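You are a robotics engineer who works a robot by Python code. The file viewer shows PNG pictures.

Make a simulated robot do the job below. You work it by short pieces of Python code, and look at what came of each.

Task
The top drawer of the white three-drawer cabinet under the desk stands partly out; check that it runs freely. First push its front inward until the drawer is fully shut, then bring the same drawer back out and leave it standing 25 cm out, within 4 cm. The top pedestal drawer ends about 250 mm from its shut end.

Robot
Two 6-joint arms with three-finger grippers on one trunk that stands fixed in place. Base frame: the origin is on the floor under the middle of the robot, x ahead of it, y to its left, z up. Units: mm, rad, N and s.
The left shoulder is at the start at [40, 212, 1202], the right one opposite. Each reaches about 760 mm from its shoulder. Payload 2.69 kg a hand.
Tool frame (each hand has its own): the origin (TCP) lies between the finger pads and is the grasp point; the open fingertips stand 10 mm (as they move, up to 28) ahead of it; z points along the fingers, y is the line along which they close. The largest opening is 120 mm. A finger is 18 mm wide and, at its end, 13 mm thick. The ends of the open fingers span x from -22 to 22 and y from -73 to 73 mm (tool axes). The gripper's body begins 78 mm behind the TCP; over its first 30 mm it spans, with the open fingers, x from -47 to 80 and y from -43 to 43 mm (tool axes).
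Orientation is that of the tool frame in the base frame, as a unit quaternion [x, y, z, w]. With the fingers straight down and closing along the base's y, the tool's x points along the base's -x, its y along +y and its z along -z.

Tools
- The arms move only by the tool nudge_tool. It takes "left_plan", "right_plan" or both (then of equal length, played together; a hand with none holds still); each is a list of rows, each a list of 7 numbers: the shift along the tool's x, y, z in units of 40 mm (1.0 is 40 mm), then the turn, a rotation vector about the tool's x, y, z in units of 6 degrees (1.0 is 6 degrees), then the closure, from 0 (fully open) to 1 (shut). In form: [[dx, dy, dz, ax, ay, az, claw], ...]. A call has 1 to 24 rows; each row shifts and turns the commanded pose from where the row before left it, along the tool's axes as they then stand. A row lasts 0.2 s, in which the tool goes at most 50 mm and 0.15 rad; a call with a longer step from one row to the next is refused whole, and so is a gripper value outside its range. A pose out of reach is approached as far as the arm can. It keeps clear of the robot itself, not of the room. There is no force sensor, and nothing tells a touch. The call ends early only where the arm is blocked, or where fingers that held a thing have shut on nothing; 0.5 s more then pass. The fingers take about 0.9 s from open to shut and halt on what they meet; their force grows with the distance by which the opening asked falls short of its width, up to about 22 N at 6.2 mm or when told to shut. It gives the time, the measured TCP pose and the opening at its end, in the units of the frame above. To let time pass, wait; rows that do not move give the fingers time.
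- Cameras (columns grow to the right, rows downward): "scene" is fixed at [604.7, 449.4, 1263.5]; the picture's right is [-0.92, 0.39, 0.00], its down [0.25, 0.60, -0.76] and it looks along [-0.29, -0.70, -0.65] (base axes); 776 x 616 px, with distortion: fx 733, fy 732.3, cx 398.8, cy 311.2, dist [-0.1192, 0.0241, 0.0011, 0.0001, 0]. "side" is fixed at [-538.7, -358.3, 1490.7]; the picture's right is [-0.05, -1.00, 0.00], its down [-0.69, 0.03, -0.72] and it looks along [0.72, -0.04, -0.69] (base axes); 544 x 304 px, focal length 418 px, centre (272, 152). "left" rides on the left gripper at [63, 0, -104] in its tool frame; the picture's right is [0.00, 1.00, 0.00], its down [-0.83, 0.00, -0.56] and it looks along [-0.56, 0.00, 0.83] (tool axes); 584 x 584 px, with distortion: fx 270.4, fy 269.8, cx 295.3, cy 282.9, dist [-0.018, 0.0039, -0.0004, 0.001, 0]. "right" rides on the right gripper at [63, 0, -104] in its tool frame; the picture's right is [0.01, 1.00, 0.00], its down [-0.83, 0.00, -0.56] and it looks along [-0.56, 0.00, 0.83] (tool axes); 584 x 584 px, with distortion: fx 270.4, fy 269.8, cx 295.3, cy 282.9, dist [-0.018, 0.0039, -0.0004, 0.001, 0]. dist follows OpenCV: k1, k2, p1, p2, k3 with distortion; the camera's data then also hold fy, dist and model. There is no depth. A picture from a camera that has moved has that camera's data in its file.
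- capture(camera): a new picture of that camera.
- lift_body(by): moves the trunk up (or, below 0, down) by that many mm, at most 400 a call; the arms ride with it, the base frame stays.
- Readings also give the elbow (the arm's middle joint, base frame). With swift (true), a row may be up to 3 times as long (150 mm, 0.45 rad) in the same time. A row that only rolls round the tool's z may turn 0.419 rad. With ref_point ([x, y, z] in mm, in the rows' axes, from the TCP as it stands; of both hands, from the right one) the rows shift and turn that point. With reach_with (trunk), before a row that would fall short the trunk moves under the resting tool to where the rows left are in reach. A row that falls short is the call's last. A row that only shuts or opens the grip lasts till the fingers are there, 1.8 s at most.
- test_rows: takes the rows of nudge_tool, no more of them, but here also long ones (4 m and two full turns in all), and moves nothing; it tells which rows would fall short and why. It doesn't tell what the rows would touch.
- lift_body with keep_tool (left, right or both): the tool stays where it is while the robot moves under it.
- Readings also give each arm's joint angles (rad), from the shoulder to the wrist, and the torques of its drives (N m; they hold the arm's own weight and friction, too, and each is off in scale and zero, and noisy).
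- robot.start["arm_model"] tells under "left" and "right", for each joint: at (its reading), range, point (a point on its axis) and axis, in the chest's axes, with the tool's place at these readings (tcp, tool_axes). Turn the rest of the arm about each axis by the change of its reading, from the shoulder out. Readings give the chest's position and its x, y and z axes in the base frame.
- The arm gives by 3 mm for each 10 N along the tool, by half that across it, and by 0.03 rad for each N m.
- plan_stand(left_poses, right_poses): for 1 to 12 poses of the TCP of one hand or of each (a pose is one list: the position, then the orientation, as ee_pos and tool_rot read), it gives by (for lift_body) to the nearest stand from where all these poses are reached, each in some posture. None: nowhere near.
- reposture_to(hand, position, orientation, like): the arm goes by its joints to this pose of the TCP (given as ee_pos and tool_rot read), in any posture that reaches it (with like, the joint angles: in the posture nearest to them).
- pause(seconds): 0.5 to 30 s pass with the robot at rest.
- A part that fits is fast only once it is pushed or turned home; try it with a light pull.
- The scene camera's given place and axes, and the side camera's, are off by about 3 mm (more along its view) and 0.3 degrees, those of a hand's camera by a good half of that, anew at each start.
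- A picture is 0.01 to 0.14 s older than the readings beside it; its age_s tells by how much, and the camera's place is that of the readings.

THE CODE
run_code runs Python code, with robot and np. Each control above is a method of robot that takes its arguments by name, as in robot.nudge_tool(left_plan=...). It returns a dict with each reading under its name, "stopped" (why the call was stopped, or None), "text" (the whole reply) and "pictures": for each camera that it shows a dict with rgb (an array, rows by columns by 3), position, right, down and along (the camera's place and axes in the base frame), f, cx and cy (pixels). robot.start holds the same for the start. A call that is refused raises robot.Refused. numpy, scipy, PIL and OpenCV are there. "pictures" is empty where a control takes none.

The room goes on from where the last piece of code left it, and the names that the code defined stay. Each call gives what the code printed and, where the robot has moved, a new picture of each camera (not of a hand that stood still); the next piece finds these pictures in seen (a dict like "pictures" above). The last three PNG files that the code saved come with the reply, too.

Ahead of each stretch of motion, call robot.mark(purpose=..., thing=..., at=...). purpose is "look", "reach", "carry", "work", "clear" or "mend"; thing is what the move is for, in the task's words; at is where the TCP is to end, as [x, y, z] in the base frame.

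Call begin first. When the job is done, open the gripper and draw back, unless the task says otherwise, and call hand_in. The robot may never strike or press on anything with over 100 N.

Request:
begin()

```text
The code runs in /workdir/runs/start0.
clock: 0.0
left_ee_pos: [356.6, 211.3, 772.5]
left_tool_rot: [0.0, 1.0, 0.0, 0.0]
left_finger_gap: 120.0
left_joint angles: [0.206, 0.0, 0.0, 1.787, 0.0, -1.993, 0.0]
left_joint torques: [6.62, 0.71, 1.18, 4.9, -0.02, -0.03, -0.01]
left_elbow: [127.6, 211.9, 919.9]
right_ee_pos: [227.9, -318.0, 773.2]
right_tool_rot: [0.0, 1.0, 0.0, 0.0]
right_finger_gap: 120.0
right_joint angles: [-0.291, 0.632, 0.0, 2.176, 0.616, -1.777, 0.349]
right_joint torques: [3.31, 4.66, -1.07, 4.32, 0.06, 0.04, 0.02]
right_elbow: [-2.6, -386.4, 969.0]
trunk travel left (down, up): [-329.0, 168.0]
chest position: [-0.6, -0.3, 1201.5]
chest axes: [[1.0, 0.0002, -0.0001], [-0.0002, 1.0, 0.0001], [0.0001, -0.0001, 1.0]]
at 0 s; pictures: scene, right, left, side
```

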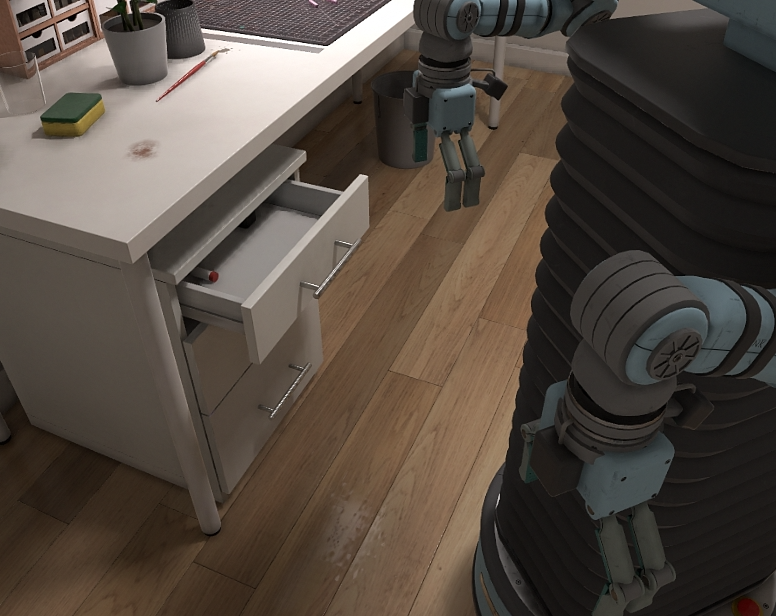

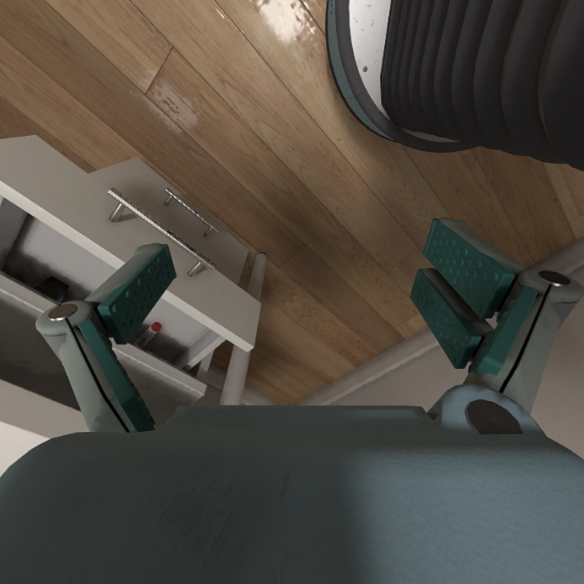

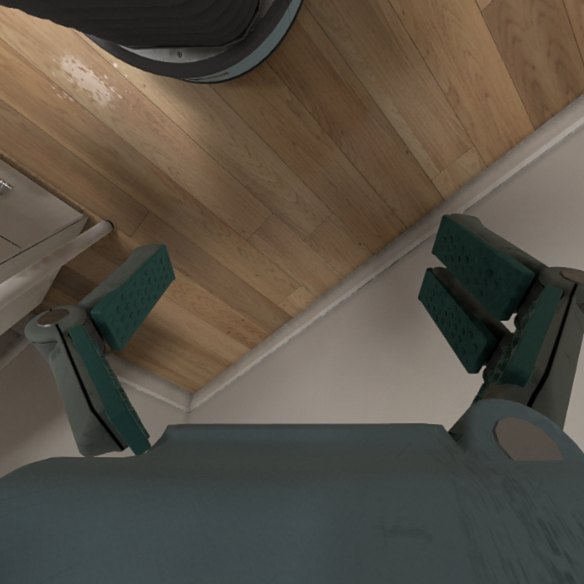

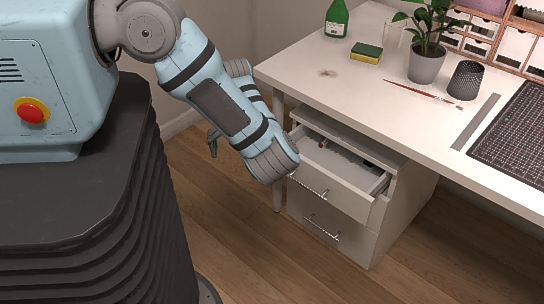

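```python
import cv2, json
from PIL import Image
S=robot.start
print(S.keys())
print(S['arm_model'])
P=S['pictures']
for k,v in P.items():
    print(k,{a:b for a,b in v.items() if a!='rgb'})
def crop(pic,x0,y0,x1,y1,s,name,gain=1.0):
    im=pic['rgb'][y0:y1,x0:x1]
    im=cv2.resize(im,None,fx=s,fy=s,interpolation=cv2.INTER_CUBIC)
    im=np.clip(im.astype(float)*gain,0,255).astype(np.uint8)
    for x in range((x0//20+1)*20,x1,20):
        X=int((x-x0+0.5)*s); cv2.line(im,(X,0),(X,8),(255,255,0),1); cv2.putText(im,str(x),(X-12,20),0,0.4,(255,255,0),1)
    for y in range((y0//20+1)*20,y1,20):
        Y=int((y-y0+0.5)*s); cv2.line(im,(0,Y),(8,Y),(255,255,0),1); cv2.putText(im,str(y),(10,Y+4),0,0.4,(255,255,0),1)
    Image.fromarray(im).save(name)
crop(P['scene'],140,130,400,440,4,'a.png',1.3)
crop(P['side'],260,90,420,280,6,'b.png',1.3)
crop(P['right'],0,110,300,410,4,'c.png',1.3)
```

```text
dict_keys(['stopped', 'text', 'clock', 'left_ee_pos', 'left_tool_rot', 'left_finger_gap', 'left_joint angles', 'left_joint torques', 'left_elbow', 'right_ee_pos', 'right_tool_rot', 'right_finger_gap', 'right_joint angles', 'right_joint torques', 'right_elbow', 'trunk travel left (down, up)', 'chest position', 'chest axes', 'pictures', 'arm_model'])
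{'left': {'at': [0.20595, 0.0, 0.0, 1.78792, 0.0, -1.99369, 0.0], 'range': [[-1.15192, 2.96706], [-0.40143, 2.56563], [0.0, 0.0], [0.03491, 2.51327], [-2.86234, 2.86234], [-2.00713, 2.00713], [-3.00197, 3.00197]], 'point': [[39.9, 147.5, 0.1], [39.9, 212.2, 0.1], [57.8, 212.2, -86.0], [127.0, 212.1, -281.2], [208.0, 212.1, -275.1], [356.1, 212.1, -208.4], [356.2, 212.1, -263.4]], 'axis': [[0.0, -1.0, 0.0001], [0.9789, 0.0, 0.2046], [0.0, 0.0, 0.0], [0.0, -1.0, 0.0001], [-0.9118, 0.0, -0.4106], [0.0, -1.0, 0.0], [-0.0002, 0.0, 1.0]], 'slides': [False, False, False, False, False, False, False], 'tcp': [356.2, 212.1, -428.8], 'tool_axes': [[-1.0, 0.0, -0.0002], [0.0, 1.0, 0.0], [0.0002, 0.0, -1.0]]}, 'right': {'at': [-0.29182, 0.63111, 0.0, 2.17677, 0.61523, -1.77657, 0.34976], 'range': [[-1.15192, 2.96706], [-0.40143, 2.56563], [0.0, 0.0], [0.03491, 2.51327], [-2.86234, 2.86234], [-2.00713, 2.00713], [-3.00197, 3.00197]], 'point': [[39.9, -147.3, 0.1], [39.9, -212.0, 0.1], [19.4, -263.9, -67.9], [-1.6, -384.9, -234.5], [78.5, -372.7, -241.1], [227.8, -318.1, -207.9], [227.8, -318.1, -262.9]], 'axis': [[0.0, -1.0, 0.0001], [-0.9578, 0.0, 0.2875], [0.0, 0.0, 0.0], [0.1697, -0.8073, 0.5652], [0.9194, 0.3361, 0.2041], [0.3433, -0.9392, 0.0002], [-0.0001, -0.0003, -1.0]], 'slides': [False, False, False, False, False, False, False], 'tcp': [227.8, -318.1, -428.3], 'tool_axes': [[-1.0, -0.0006, 0.0001], [-0.0006, 1.0, -0.0003], [-0.0001, -0.0003, -1.0]]}}
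scene {'position': array([ 604.7,  449.4, 1263.5]), 'right': array([-0.9226,  0.3858,  0.    ]), 'down': array([ 0.2516,  0.6015, -0.7582]), 'along': array([-0.2925, -0.6995, -0.652 ]), 'f': 733.0, 'cx': 398.8, 'cy': 311.2, 'fy': 732.3, 'dist': array([-1.192e-01,  2.410e-02,  1.100e-03,  1.000e-04,  0.000e+00]), 'model': 'radial', 'age_s': 0.097}
right {'position': array([ 163.5, -318.4,  877.3]), 'right': array([-0.006 ,  1.    ,  0.0011]), 'down': array([0.8308, 0.0045, 0.5565]), 'along': array([ 0.5565,  0.0042, -0.8309]), 'f': 270.4, 'cx': 295.3, 'cy': 282.9, 'fy': 269.8, 'dist': array([-0.018 ,  0.0039, -0.0004,  0.001 ,  0.    ]), 'model': 'radial', 'age_s': 0.12}
left {'position': array([293.6, 211.3, 877.3]), 'right': array([0.0028, 1.    , 0.0016]), 'down': array([ 0.8314, -0.0033,  0.5557]), 'along': array([ 5.557e-01, -2.000e-04, -8.315e-01]), 'f': 270.4, 'cx': 295.3, 'cy': 282.9, 'fy': 269.8, 'dist': array([-0.018 ,  0.0039, -0.0004,  0.001 ,  0.    ]), 'model': 'radial', 'age_s': 0.114}
side {'position': array([-538.7, -358.3, 1490.7]), 'right': array([-0.0494, -0.9988,  0.    ]), 'down': array([-0.6893,  0.0341, -0.7237]), 'along': array([ 0.7228, -0.0358, -0.6901]), 'f': 417.6, 'cx': 272.0, 'cy': 152.0, 'age_s': 0.115}
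at 0 s; pictures: a.png, b.png, c.png
```

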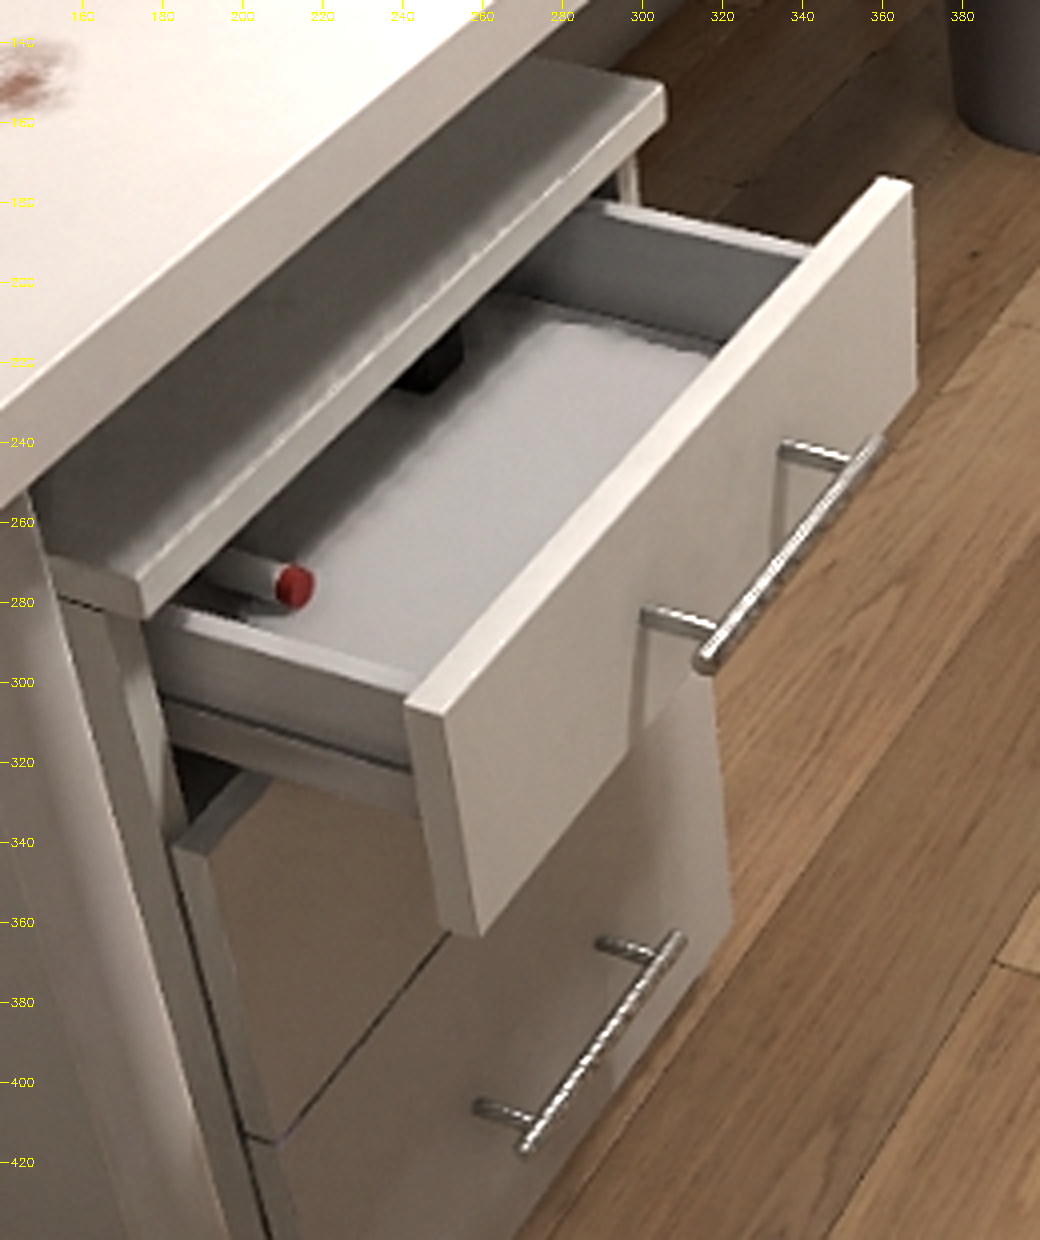

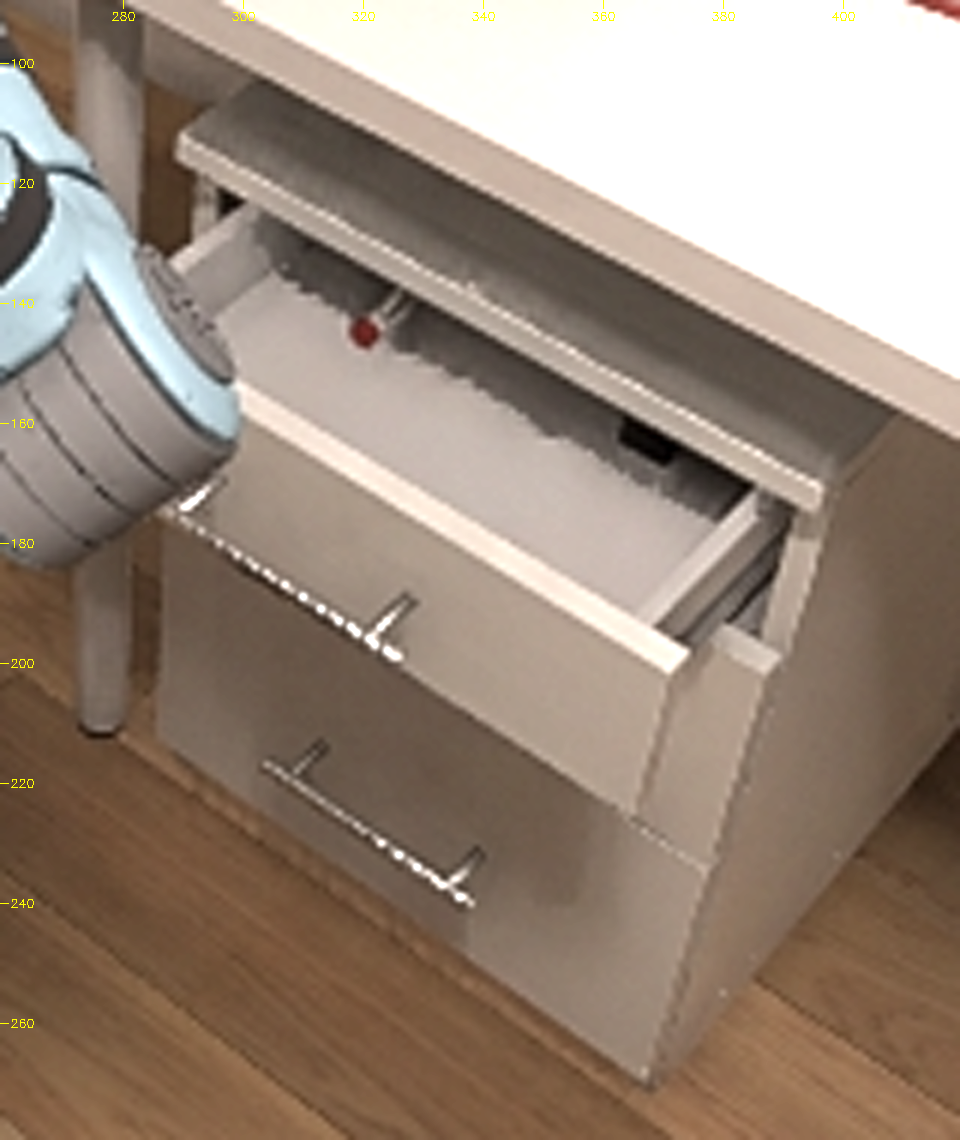

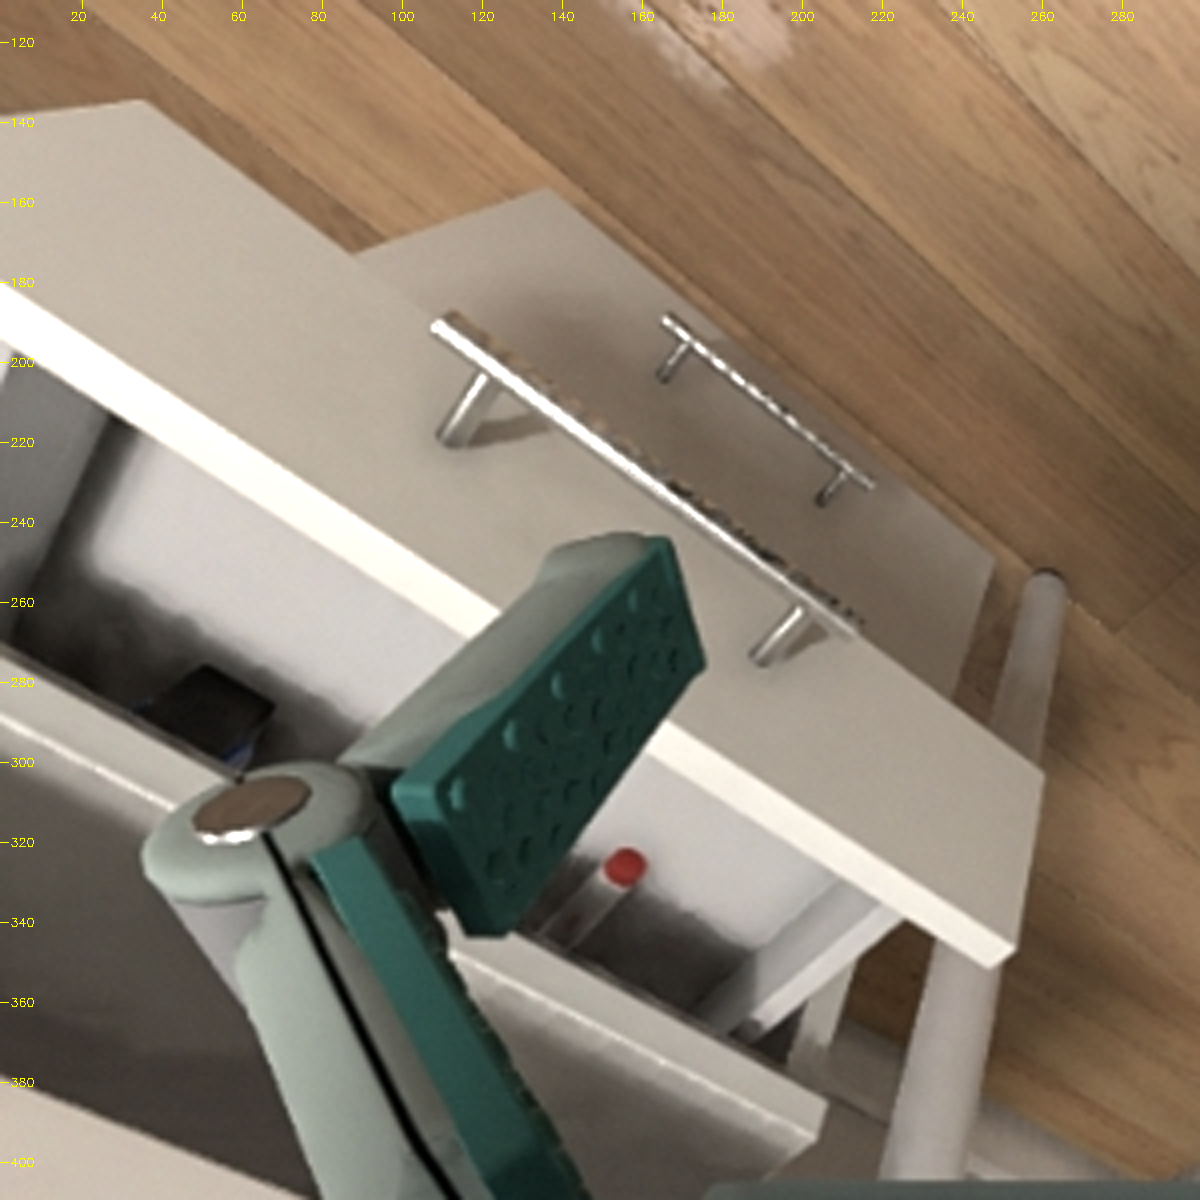

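```python
from scipy.spatial.transform import Rotation as R
def Kof(p): return np.array([[p['f'],0,p['cx']],[0,p.get('fy',p['f']),p['cy']],[0,0,1.]])
def ray(p,uv):
    d=p.get('dist',None)
    xy=cv2.undistortPoints(np.array([[uv]],float),Kof(p),None if d is None else np.array(d,float))[0,0]
    v=xy[0]*np.array(p['right'])+xy[1]*np.array(p['down'])+np.array(p['along'])
    return np.array(p['position'],float),v/np.linalg.norm(v)
def proj(p,X):
    X=np.atleast_2d(X)-p['position']
    c=np.stack([X@p['right'],X@p['down'],X@p['along']],1)
    d=p.get('dist',None)
    return cv2.projectPoints(c,np.zeros(3),np.zeros(3),Kof(p),np.zeros(5) if d is None else np.array(d,float))[0][:,0]
def tri(obs):
    A=np.zeros((3,3));b=np.zeros(3)
    for p,uv in obs:
        o,v=ray(p,uv);M=np.eye(3)-np.outer(v,v);A+=M;b+=M@o
    X=np.linalg.solve(A,b)
    return X,[np.round(proj(p,X)[0]-uv,1) for p,uv in obs]
def onz(p,uv,z):
    o,v=ray(p,uv);return o+v*(z-o[2])/v[2]
sc=lambda X,Y:(P['scene'],np.array([140+X/4-.5,130+Y/4-.5]))
sd=lambda X,Y:(P['side'],np.array([260+X/6-.5,90+Y/6-.5]))
rt=lambda X,Y:(P['right'],np.array([0+X/4-.5,110+Y/4-.5]))
pts={
'barL':[sc(704,660),rt(857,630)],
'barR':[sc(877,441),rt(441,321),sd(400,659)],
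'postL':[sc(645,615),rt(760,660),sd(220,482)],
'postR':[sc(783,449),rt(450,438),sd(411,600)],
'frontTL':[sc(443,714),rt(1016,948)],
'frontTLback':[sc(406,704),rt(992,969)],
'frontBL':[sc(482,936),rt(1045,773)],
'frontTR':[sc(911,184),sd(671,673)],
'frontBR':[sc(918,386),rt(144,99),sd(636,818)],
'topL':[sc(140,581),rt(817,1139),sd(180,138)],
'topR':[sc(663,87),sd(820,487)],
'lowbarL':[sc(524,1150),rt(873,487),sd(264,764)],
'lowbarR':[sc(680,934),rt(664,317),sd(473,903)],
'lowpostL':[sc(476,1105),rt(821,502),sd(323,745)],
'lowpostR':[sc(599,942),rt(662,378),sd(481,852)],
'red':[sc(295,586),rt(625,867),sd(364,332)],
}
T={}
for k,o in pts.items():
    T[k],e=tri(o);print(k,T[k].round(1),e)
```

```text
barL [ 376.9 -443.4  515.2] [array([-0., -0.]), array([ 0., -0.])]
barR [ 260.5 -559.9  518.5] [array([-0.6, -1.4]), array([0.9, 1.7]), array([-0.3,  1.2])]
postL [ 391.  -482.4  516.5] [array([-0.8, -1.2]), array([0.9, 0.5]), array([-0. ,  0.7])]
postR [ 300.4 -571.8  517.5] [array([-0.7, -1.5]), array([1.1, 1.2]), array([-0.2,  1. ])]
frontTL [ 492.1 -383.5  571.9] [array([-0.2, -0.1]), array([ 0.1, -0.2])]
frontTLback [ 503.6 -394.   572.5] [array([-0.3, -0.3]), array([ 0.2, -0.3])]
frontBL [ 492.  -383.8  457.3] [array([-0.2, -0.1]), array([ 0.1, -0.1])]
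frontTR [ 201.  -673.8  573.9] [array([-1.2, -1.2]), array([-0.6,  1. ])]
frontBR [ 199.9 -674.6  460.7] [array([-1. , -1.4]), array([0.5, 1. ]), array([-0.6,  1.1])]
topL [ 584.5 -473.6  598.8] [array([-1., -1.]), array([0.3, 0.6]), array([-0.1,  0.8])]
topR [ 291.8 -763.4  600.1] [array([-1.4, -1.5]), array([-0.6,  1.1])]
lowbarL [ 469.4 -533.3  164.4] [array([-0.1, -0.7]), array([0.6, 0.9]), array([0.1, 0.7])]
lowbarR [ 352.3 -651.   165.1] [array([-0.6, -1.5]), array([0.7, 1.2]), array([-0.2,  1.2])]
lowpostL [ 483.4 -573.7  162.2] [array([ 0.1, -0.8]), array([0.4, 1.4]), array([0., 1.])]
lowpostR [ 393.2 -663.9  162.1] [array([-0.3, -1.2]), array([0.7, 1.2]), array([-0.1,  1. ])]
red [ 519.1 -578.9  501.4] [array([-0.6, -1.2]), array([0.8, 1.4]), array([0.1, 1.2])]
at 0 s; pictures: none, as the robot has not moved
```

```python
u=np.array([1,1,0])/2**.5; n=np.array([-1,1,0])/2**.5; Z=np.array([0,0,1.])
for k in T: print(k, round(T[k]@u,1), round(T[k]@n,1), round(T[k][2],1))
c,e=tri([(P['scene'],np.array([128.,243.])),(P['side'],np.array([254.,67.]))]);print('desk corner',c,c@u,c@n,e)
bar0=(T['barL']+T['barR'])/2
def ori(t):
    t=np.radians(t); z=-Z*np.cos(t)-n*np.sin(t); x=-u; y=np.cross(z,x)
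    return R.from_matrix(np.stack([x,y,z],1))
for t in (30,40,45,55,65,75):
    q=list(ori(t).as_quat()); z=ori(t).as_matrix()[:,2]
    poses=[list(p)+q for p in (bar0-70*z,bar0,bar0-135*n,bar0+120*n,bar0+120*n-60*z)]
    try:
        r=robot.plan_stand(right_poses=[[float(a) for a in p] for p in poses]);print(t,r['text'])
    except Exception as ex: print(t,ex)
crop(P['scene'],380,0,560,230,5,'a.png',1.6)
crop(P['scene'],490,330,776,616,4,'b.png',1.8)
```

```text
barL -47.1 -580.1 515.2
barR -211.8 -580.1 518.5
postL -64.6 -617.6 516.5
postR -191.9 -616.8 517.5
frontTL 76.8 -619.2 571.9
frontTLback 77.5 -634.7 572.5
frontBL 76.5 -619.2 457.3
frontTR -334.4 -618.6 573.9
frontBR -335.7 -618.3 460.7
topL 78.4 -748.1 598.8
topR -333.5 -746.2 600.1
lowbarL -45.2 -709.0 164.4
lowbarR -211.2 -709.5 165.1
lowpostL -63.9 -747.5 162.2
lowpostR -191.4 -747.5 162.1
red -42.3 -776.4 501.4
desk corner [ 634.0572847  -355.79016514  750.30333297] 196.76456722510247 -699.9278441256718 [array([-2.5, -2.7]), array([-0.6,  1.2])]
30 by: None
40 by: -200.0
45 by: -200.0
55 by: -300.0
65 by: -300.0
75 by: -300.0
at 0 s; pictures: scene, side, a.png, b.png
```

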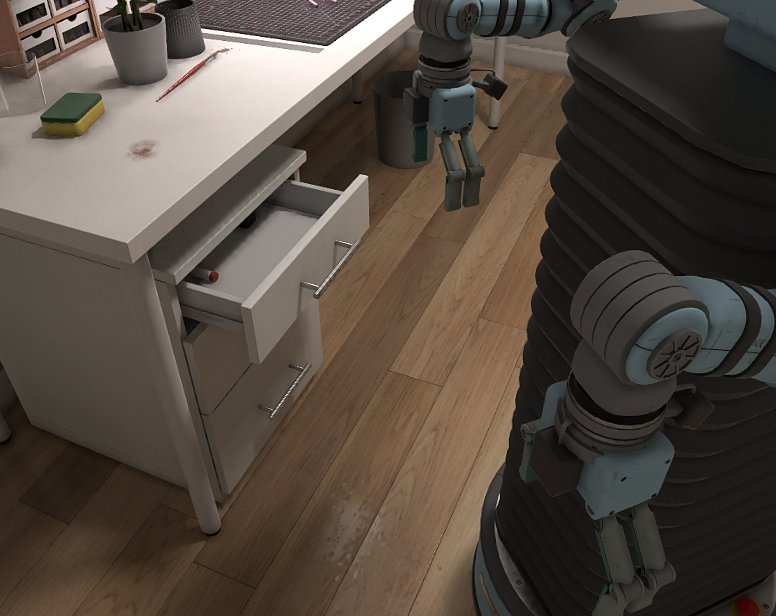

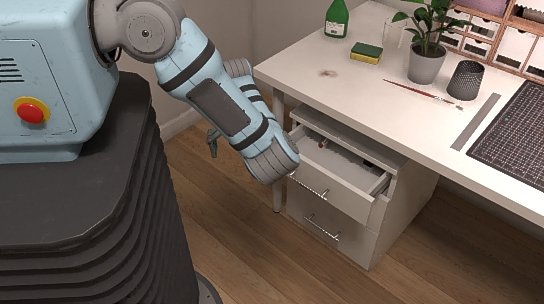

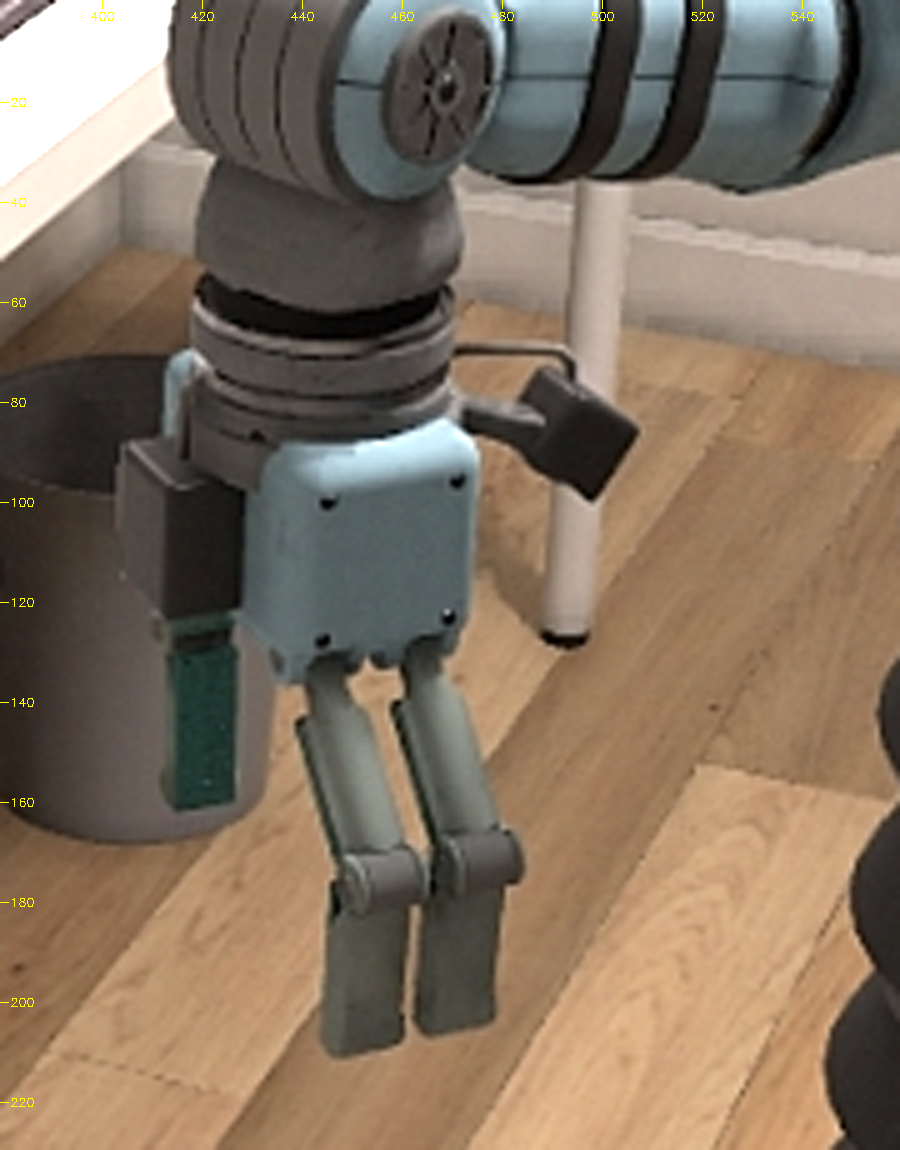

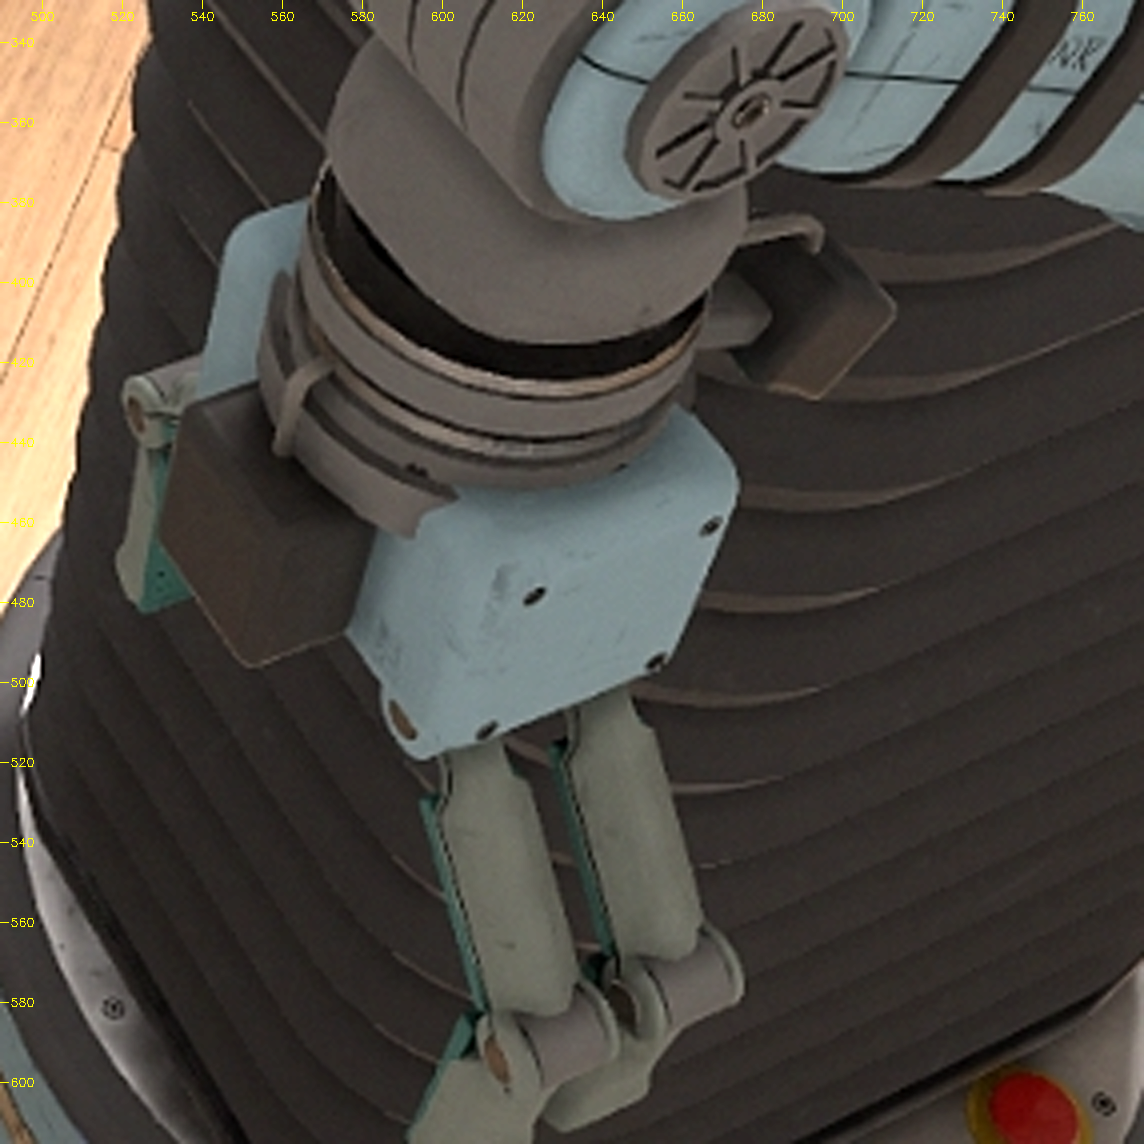

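```python
from scipy.optimize import least_squares
from scipy.spatial.transform import Slerp
M=S['arm_model']['right']
def fk(q):
    Rm=np.eye(3);t=np.zeros(3);pp=[]
    for i in range(7):
        a=np.array(M['axis'][i]);p=np.array(M['point'][i]);pp.append(Rm@p+t)
        if np.linalg.norm(a)<.5: continue
        r=R.from_rotvec(a*(q[i]-M['at'][i])).as_matrix()
        t=Rm@(p-r@p)+t;Rm=Rm@r
    return Rm@np.array(M['tcp'])+t,Rm@np.array(M['tool_axes']).T,pp
idx=[0,1,3,4,5,6];rg=np.array(M['range'])[idx]
def ik(p,Ro,cz,q0):
    def f(x):
        q=np.zeros(7);q[idx]=x;a,b,_=fk(q)
        return np.r_[a+[0,0,cz]-p,200*R.from_matrix(b@Ro.as_matrix().T).as_rotvec()]
    s=least_squares(f,np.array(q0)[idx],bounds=(rg[:,0],rg[:,1]));q=np.zeros(7);q[idx]=s.x
    return q,np.linalg.norm(s.fun)
for t in (45,55):
  for by in (-200,-250,-300):
    q=np.array(M['at']);z=ori(t).as_matrix()[:,2];print(t,by)
    for p in (bar0-70*z,bar0,bar0-135*n,bar0,bar0+120*n,bar0+120*n-60*z):
        q,e=ik(p,ori(t),1201.5+by,q);pp=fk(q)[2]
        print('  ',q[idx].round(2),round(e,1),(pp[3]+[0,0,1201.5+by]).round(),(pp[5]+[0,0,1201.5+by]).round())
print(tri([(P['scene'],np.array([568.,50.])),(P['side'],np.array([147.,78.]))]))
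for uv in [(150,100),(135,180),(120,220),(80,245)]: print(onz(P['side'],np.array(uv,float),980).round())
```

```text
45 -200
   [-0.54  0.7   1.98 -0.18 -1.05 -0.23] 0.0 [ -51. -401.  795.] [ 173. -357.  722.]
   [-0.34  0.61  1.61 -0.16 -0.83 -0.35] 0.0 [ -13. -381.  766.] [ 208. -392.  673.]
   [ 0.19  0.64  0.9   0.13 -0.54 -0.82] 0.0 [ 111. -386.  775.] [ 304. -487.  673.]
   [-0.34  0.61  1.61 -0.16 -0.83 -0.35] 0.0 [ -13. -381.  766.] [ 208. -392.  673.]
   [-0.63  0.41  1.92 -0.45 -0.91 -0.25] 0.0 [ -96. -329.  768.] [ 124. -307.  673.]
   [-0.78  0.37  2.18 -0.5  -1.03 -0.28] 0.0 [-132. -318.  787.] [  94. -277.  715.]
45 -250
   [-0.61  0.92  2.17 -0.08 -1.21 -0.08] 0.0 [ -40. -444.  789.] [ 173. -357.  722.]
   [-0.41  0.76  1.82 -0.06 -0.99 -0.29] 0.0 [ -19. -414.  746.] [ 208. -392.  673.]
   [ 0.09  0.74  1.19  0.2  -0.74 -0.75] 0.0 [  86. -410.  739.] [ 304. -487.  673.]
   [-0.41  0.76  1.82 -0.06 -0.99 -0.29] 0.0 [ -19. -414.  746.] [ 208. -392.  673.]
   [-0.7   0.53  2.15 -0.37 -1.09 -0.24] 0.0 [-101. -361.  740.] [ 124. -307.  673.]
   [-0.83  0.49  2.39 -0.43 -1.23 -0.27] 0.0 [-131. -351.  756.] [  94. -277.  715.]
45 -300
   [-0.76  1.32  2.33  0.04 -1.31  0.29] 0.0 [   9. -496.  829.] [ 173. -357.  722.]
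   [-0.49  0.97  2.    0.04 -1.12 -0.15] 0.0 [ -13. -453.  742.] [ 208. -392.  673.]
   [ 0.03  0.86  1.39  0.29 -0.9  -0.69] 0.0 [  73. -435.  712.] [ 304. -487.  673.]
   [-0.49  0.97  2.    0.04 -1.12 -0.15] 0.0 [ -13. -453.  742.] [ 208. -392.  673.]
   [-0.75  0.71  2.35 -0.28 -1.28 -0.15] 0.0 [ -91. -403.  720.] [ 124. -307.  673.]
   [-0.85  0.6   2.51 -0.42 -1.34 -0.21] 17.1 [-124. -379.  722.] [  93. -278.  695.]
55 -200
   [-0.56  0.52  1.9  -0.55 -0.91 -0.13] 0.0 [ -72. -359.  772.] [ 150. -334.  683.]
   [-0.35  0.52  1.55 -0.54 -0.71 -0.13] 0.0 [ -22. -357.  753.] [ 191. -374.  643.]
   [ 0.14  0.58  0.88 -0.34 -0.38 -0.39] 0.0 [ 102. -374.  763.] [ 286. -470.  643.]
   [-0.35  0.52  1.55 -0.54 -0.71 -0.13] 0.0 [ -22. -357.  753.] [ 191. -374.  643.]
   [-0.64  0.3   1.82 -0.83 -0.78 -0.04] 0.0 [-104. -299.  760.] [ 106. -289.  643.]
   [-0.79  0.2   2.04 -0.88 -0.83 -0.11] 0.0 [-145. -272.  781.] [  71. -254.  678.]
55 -250
   [-0.63  0.67  2.11 -0.44 -1.1  -0.11] 0.0 [ -72. -395.  750.] [ 150. -334.  683.]
   [-0.44  0.64  1.78 -0.39 -0.89 -0.16] 0.0 [ -34. -388.  727.] [ 191. -374.  643.]
   [ 0.02  0.69  1.2  -0.13 -0.6  -0.48] 0.0 [  72. -398.  726.] [ 286. -470.  643.]
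   [-0.44  0.64  1.78 -0.39 -0.89 -0.16] 0.0 [ -34. -388.  727.] [ 191. -374.  643.]
   [-0.71  0.39  2.06 -0.69 -0.94 -0.14] 0.0 [-116. -322.  728.] [ 106. -289.  643.]
   [-0.86  0.27  2.27 -0.77 -0.97 -0.22] 0.0 [-156. -290.  746.] [  71. -254.  678.]
55 -300
   [-0.7   0.9   2.3  -0.32 -1.29  0.  ] 0.0 [ -56. -441.  744.] [ 150. -334.  683.]
   [-0.51  0.82  1.98 -0.27 -1.06 -0.11] 0.0 [ -33. -426.  713.] [ 191. -374.  643.]
   [-0.05  0.81  1.42 -0.01 -0.77 -0.47] 0.0 [  57. -424.  698.] [ 286. -470.  643.]
   [-0.51  0.82  1.98 -0.27 -1.06 -0.11] 0.0 [ -33. -426.  713.] [ 191. -374.  643.]
   [-0.77  0.51  2.28 -0.59 -1.12 -0.17] 0.0 [-119. -354.  698.] [ 106. -289.  643.]
   [-0.91  0.36  2.48 -0.69 -1.15 -0.29] 0.0 [-159. -315.  711.] [  71. -254.  678.]
(array([ 189.76847011, -133.35792476, 1006.74153668]), [array([-6.7, -6.1]), array([-2.7,  3.3])])
[ 162. -144.  980.]
[ -60. -155.  980.]
[-141. -148.  980.]
[-184. -100.  980.]
at 0 s; pictures: none, as the robot has not moved
```

```python
TILT=48
Rg=ori(TILT); zg=Rg.as_matrix()[:,2]; yg=Rg.as_matrix()[:,1]
def pose(r): return np.array(r['right_ee_pos']),R.from_quat(r['right_tool_rot'])
def prof(N,ramp=2):
    w=np.array([min(1,(i+1)/(ramp+1),(N-i)/(ramp+1)) for i in range(N)]);return np.cumsum(w)/w.sum()
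def rows_to(p0,R0,p1,R1,N,c0,c1,ramp=2):
    sl=Slerp([0,1],R.concatenate([R0,R1]));rows=[];p,Rc=p0,R0
    for s in np.clip(prof(N,ramp),0,1):
        pn=p0+(p1-p0)*s;Rn=sl(s)
        rows.append([float(a) for a in np.r_[Rc.inv().apply(pn-p)/40,np.degrees((Rc.inv()*Rn).as_rotvec())/6,c0+(c1-c0)*s]])
        p,Rc=pn,Rn
    return rows
def show(r):
    p,Rr=pose(r)
    print('stopped',r['stopped'],'p',p,'u,n',round(p@u,1),round(p@n,1),'rot err',np.degrees((Rg.inv()*Rr).as_rotvec()).round(2),'gap',r['right_finger_gap'],'\n q',r['right_joint angles'],'tau',r['right_joint torques'],'chest',r['chest position'])
pre=bar0-60*zg
robot.mark(purpose='reach',thing='top drawer front',at=[float(a) for a in pre])
r=robot.lift_body(by=-220);show(r)
p0,R0=pose(r)
rows=rows_to(p0,R0,pre,Rg,11,0,0.68)
tr=robot.test_rows(right_plan=rows);print(tr['text'])
print({k:v for k,v in tr.items() if k not in('text','pictures')})
```

```text
stopped None p [ 227.8 -319.5  553.5] u,n -64.8 -387.0 rot err [-45.45  18.83  42.28] gap 120.0 
 q [-0.291, 0.635, 0.0, 2.176, 0.618, -1.775, 0.351] tau [2.95, 4.26, -1.05, 4.11, -0.02, 0.11, -0.01] chest [-0.0, 0.0, 982.8]
every row is in reach
{'stopped': None, 'every row is in reach': ''}
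at 3 s; pictures: scene, right, left, side
```

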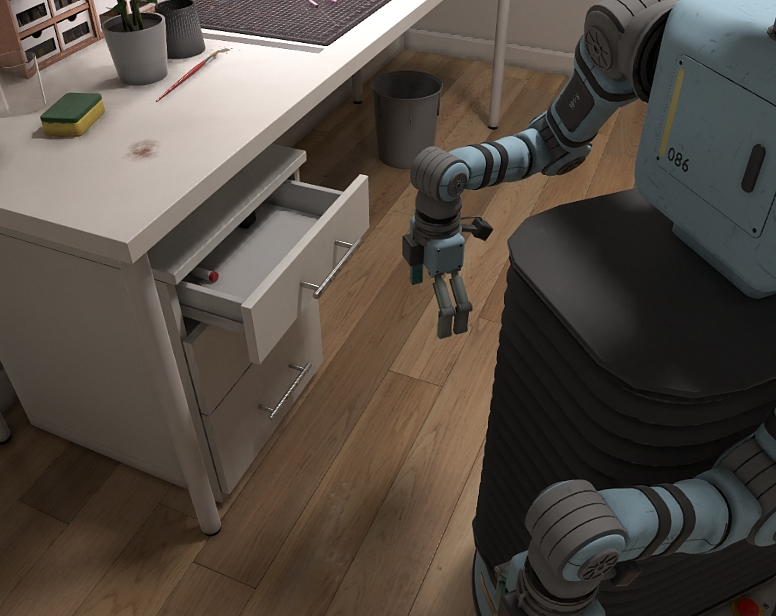

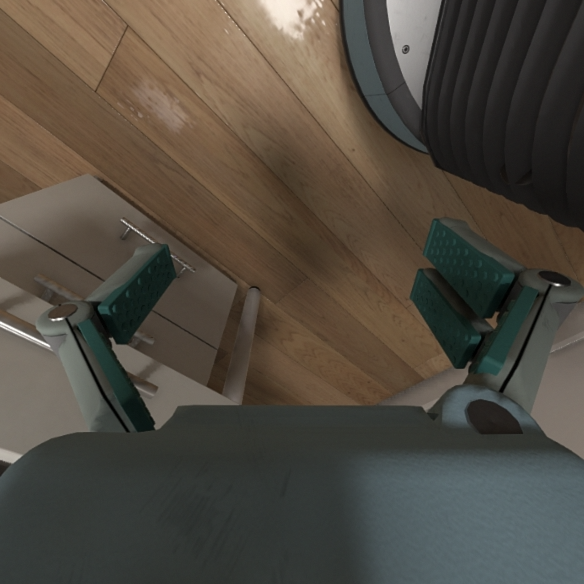

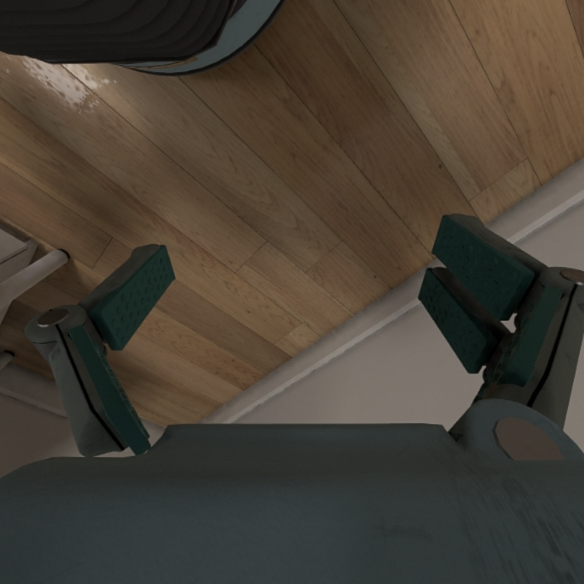

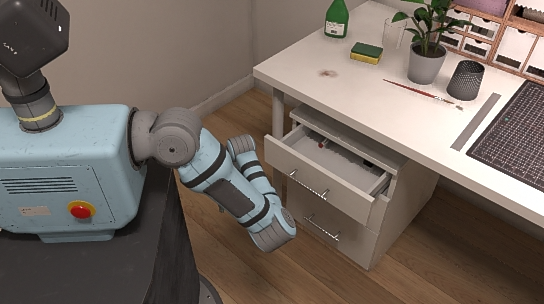

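```python
P1=dict(seen)
print(max(np.linalg.norm(a[3:6])*6*np.pi/180 for a in rows))
r=robot.nudge_tool(right_plan=rows);show(r)
```

```text
0.1257971750188792
stopped None p [ 287.5 -470.2  556.7] u,n -129.2 -535.8 rot err [-0.17  0.07 -0.19] gap 38.7 
 q [-0.546, 0.696, 0.0, 1.993, -0.244, -1.052, -0.202] tau [1.91, 5.18, -0.94, 4.26, -0.9, 0.32, 0.04] chest [0.1, -0.1, 982.8]
at 6 s; pictures: scene, right, side
```

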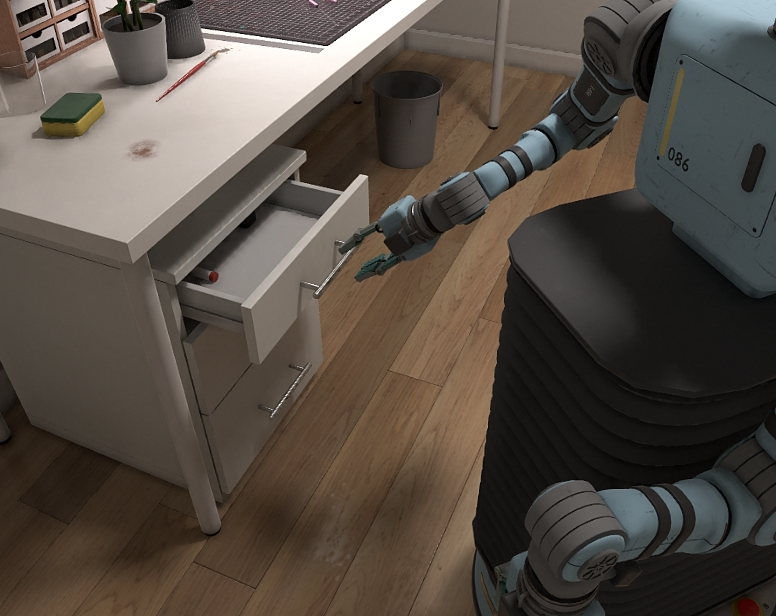

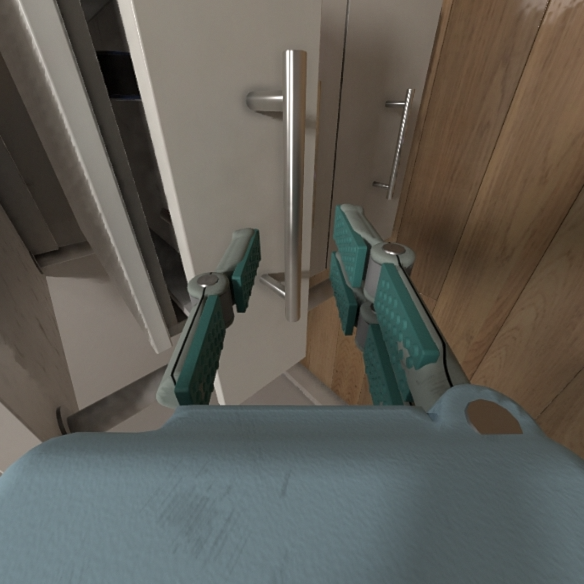

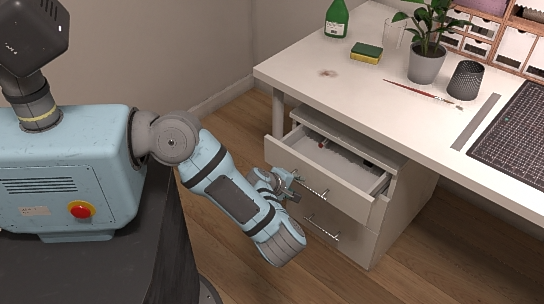

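```python
P2=dict(seen)
h=P2['right']
for k in ('barL','barR','postL','postR','lowbarL','lowbarR','lowpostL','lowpostR','frontBL'): print(k,proj(h,T[k]).round(1))
new={'barL':(292.5,318),'barR':(296,52),'postR':(253,101),'postL':(265,279),'lowbarR':(412.5,90),'lowbarL':(390,198),'lowpostR':(386.5,104),'lowpostL':(374,183.5)}
T2={}
for k,uv in new.items():
    X,e=tri(pts[k]+[(h,np.array(uv,float))]*3);T2[k]=X;print(k,round(X@u,1),round(X@n,1),round(X[2],1),e[:-2])
crop(P2['scene'],290,180,450,310,7,'a.png',1.4)
crop(h,160,30,460,360,3,'b.png',1.3)
```

```text
barL [[294.5 317.8]]
barR [[292.3  52.1]]
postL [[264. 281.]]
postR [[252.3 102.5]]
lowbarL [[389.8 199.8]]
lowbarR [[411.4  89.7]]
lowpostL [[374.4 185. ]]
lowpostR [[387.7 104.9]]
frontBL [[306.9 356.2]]
barL -47.0 -580.5 516.2 [array([-0.3, -0.5]), array([-0.3,  0.4]), array([0.8, 0.1])]
barR -211.9 -580.0 517.4 [array([-0.5, -0.9]), array([1.3, 1.3]), array([-0.3,  1.5]), array([-1.6, -0. ])]
postR -192.4 -616.9 517.0 [array([-0.6, -1.4]), array([1., 1.]), array([-0.1,  1.2]), array([-0.2,  0.6])]
postL -65.1 -618.4 515.2 [array([-1. , -0.8]), array([0.6, 0.1]), array([0.3, 1. ]), array([-0.3,  0.6])]
lowbarR -211.0 -708.6 164.9 [array([-0.3, -1.2]), array([0.9, 1. ]), array([-0.4,  1.3]), array([-0.5, -0.1])]
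lowbarL -46.5 -710.3 162.3 [array([-0.2, -0.7]), array([0.1, 0.6]), array([0.6, 1. ]), array([-0.1,  0.7])]
lowpostR -192.1 -748.6 162.3 [array([-0.6, -1.6]), array([0.3, 1.3]), array([0.2, 0.9]), array([0.6, 0.4])]
lowpostL -65.1 -749.0 160.9 [array([-0.2, -1. ]), array([-0.1,  1.2]), array([0.5, 1.1]), array([0.2, 0.6])]
at 6 s; pictures: a.png, b.png
```

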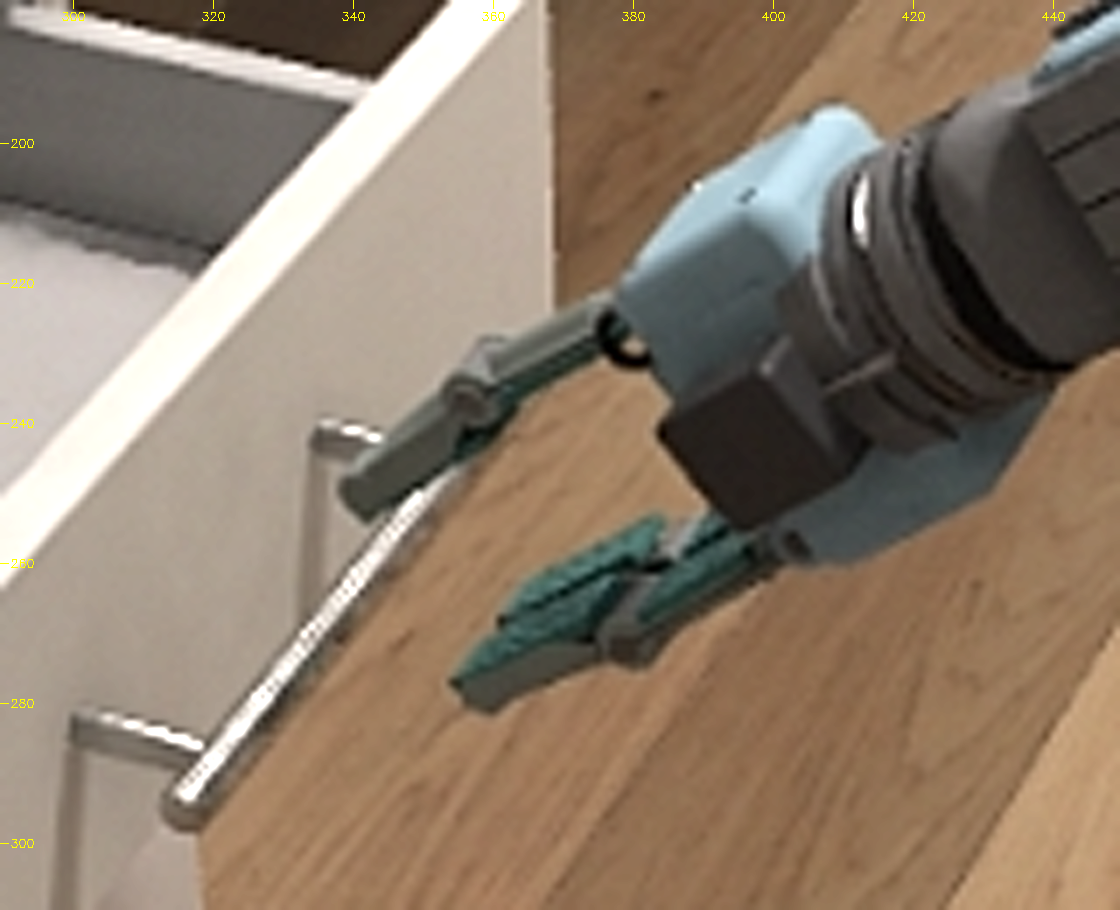

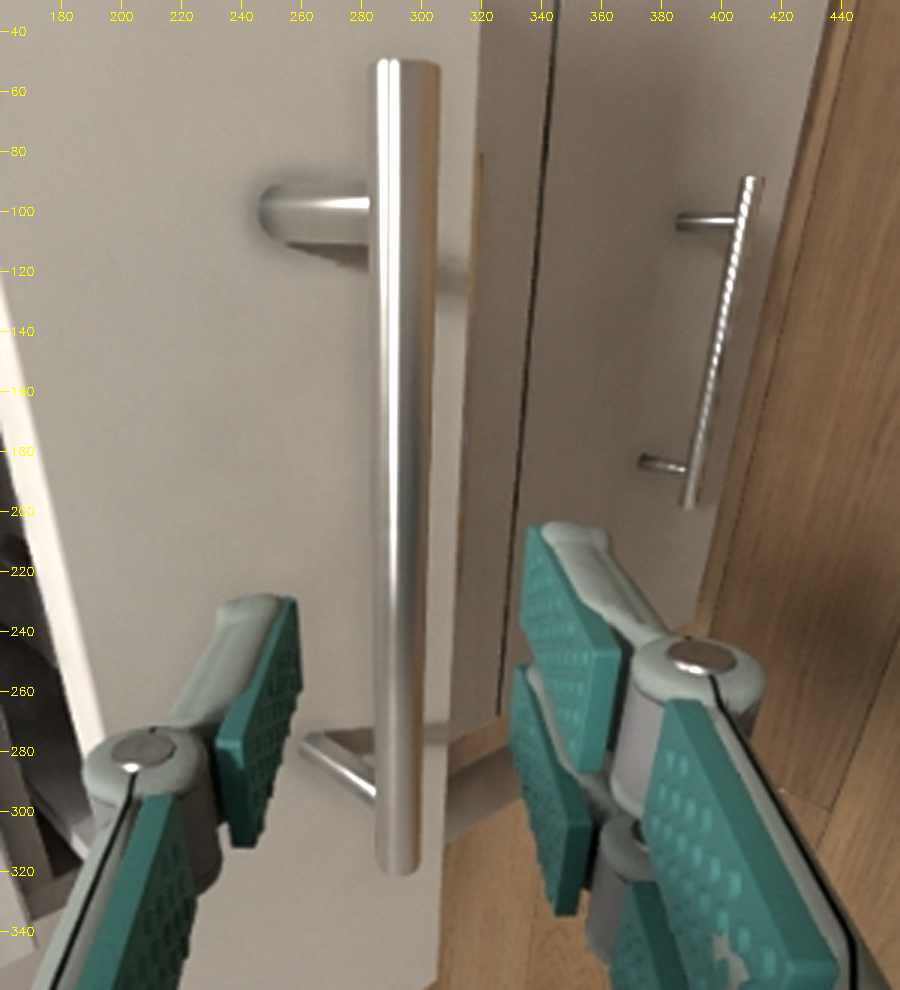

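```python
U0=-129.2; ZB=517.0
def W(nn,z,uu=U0): return uu*u+nn*n+z*Z
L=lambda p:[round(float(a),1) for a in p]
touch=W(-575,ZB+0.5); shut=W(-711,ZB)
ra=rows_to(pre,Rg,touch,Rg,5,0.68,0.68,ramp=1)
rb=rows_to(touch,Rg,shut,Rg,13,0.68,0.68,ramp=3)
t=robot.test_rows(right_plan=ra+rb)['text'];print(t)
assert 'every row' in t
robot.mark(purpose='reach',thing='top drawer front',at=L(touch))
r=robot.nudge_tool(right_plan=ra);show(r)
assert r['stopped'] is None
robot.mark(purpose='work',thing='top drawer front',at=L(shut))
r=robot.nudge_tool(right_plan=rb);show(r)
```

```text
every row is in reach
stopped None p [ 315.8 -496.7  516.8] u,n -127.9 -574.5 rot err [-0.   -0.05 -0.3 ] gap 38.7 
 q [-0.389, 0.625, 0.0, 1.709, -0.237, -0.871, -0.286] tau [2.43, 6.42, -1.12, 4.55, -0.7, 0.29, 0.0] chest [0.1, -0.2, 982.8]
stopped None p [ 412.2 -593.3  517.2] u,n -128.1 -711.0 rot err [-0.34 -0.15 -0.21] gap 38.7 
 q [0.098, 0.663, 0.0, 1.073, 0.058, -0.599, -0.693] tau [9.2, 10.71, -1.27, 5.19, -0.79, 1.22, -0.03] chest [0.3, -0.4, 982.8]
at 10 s; pictures: scene, right, side
```

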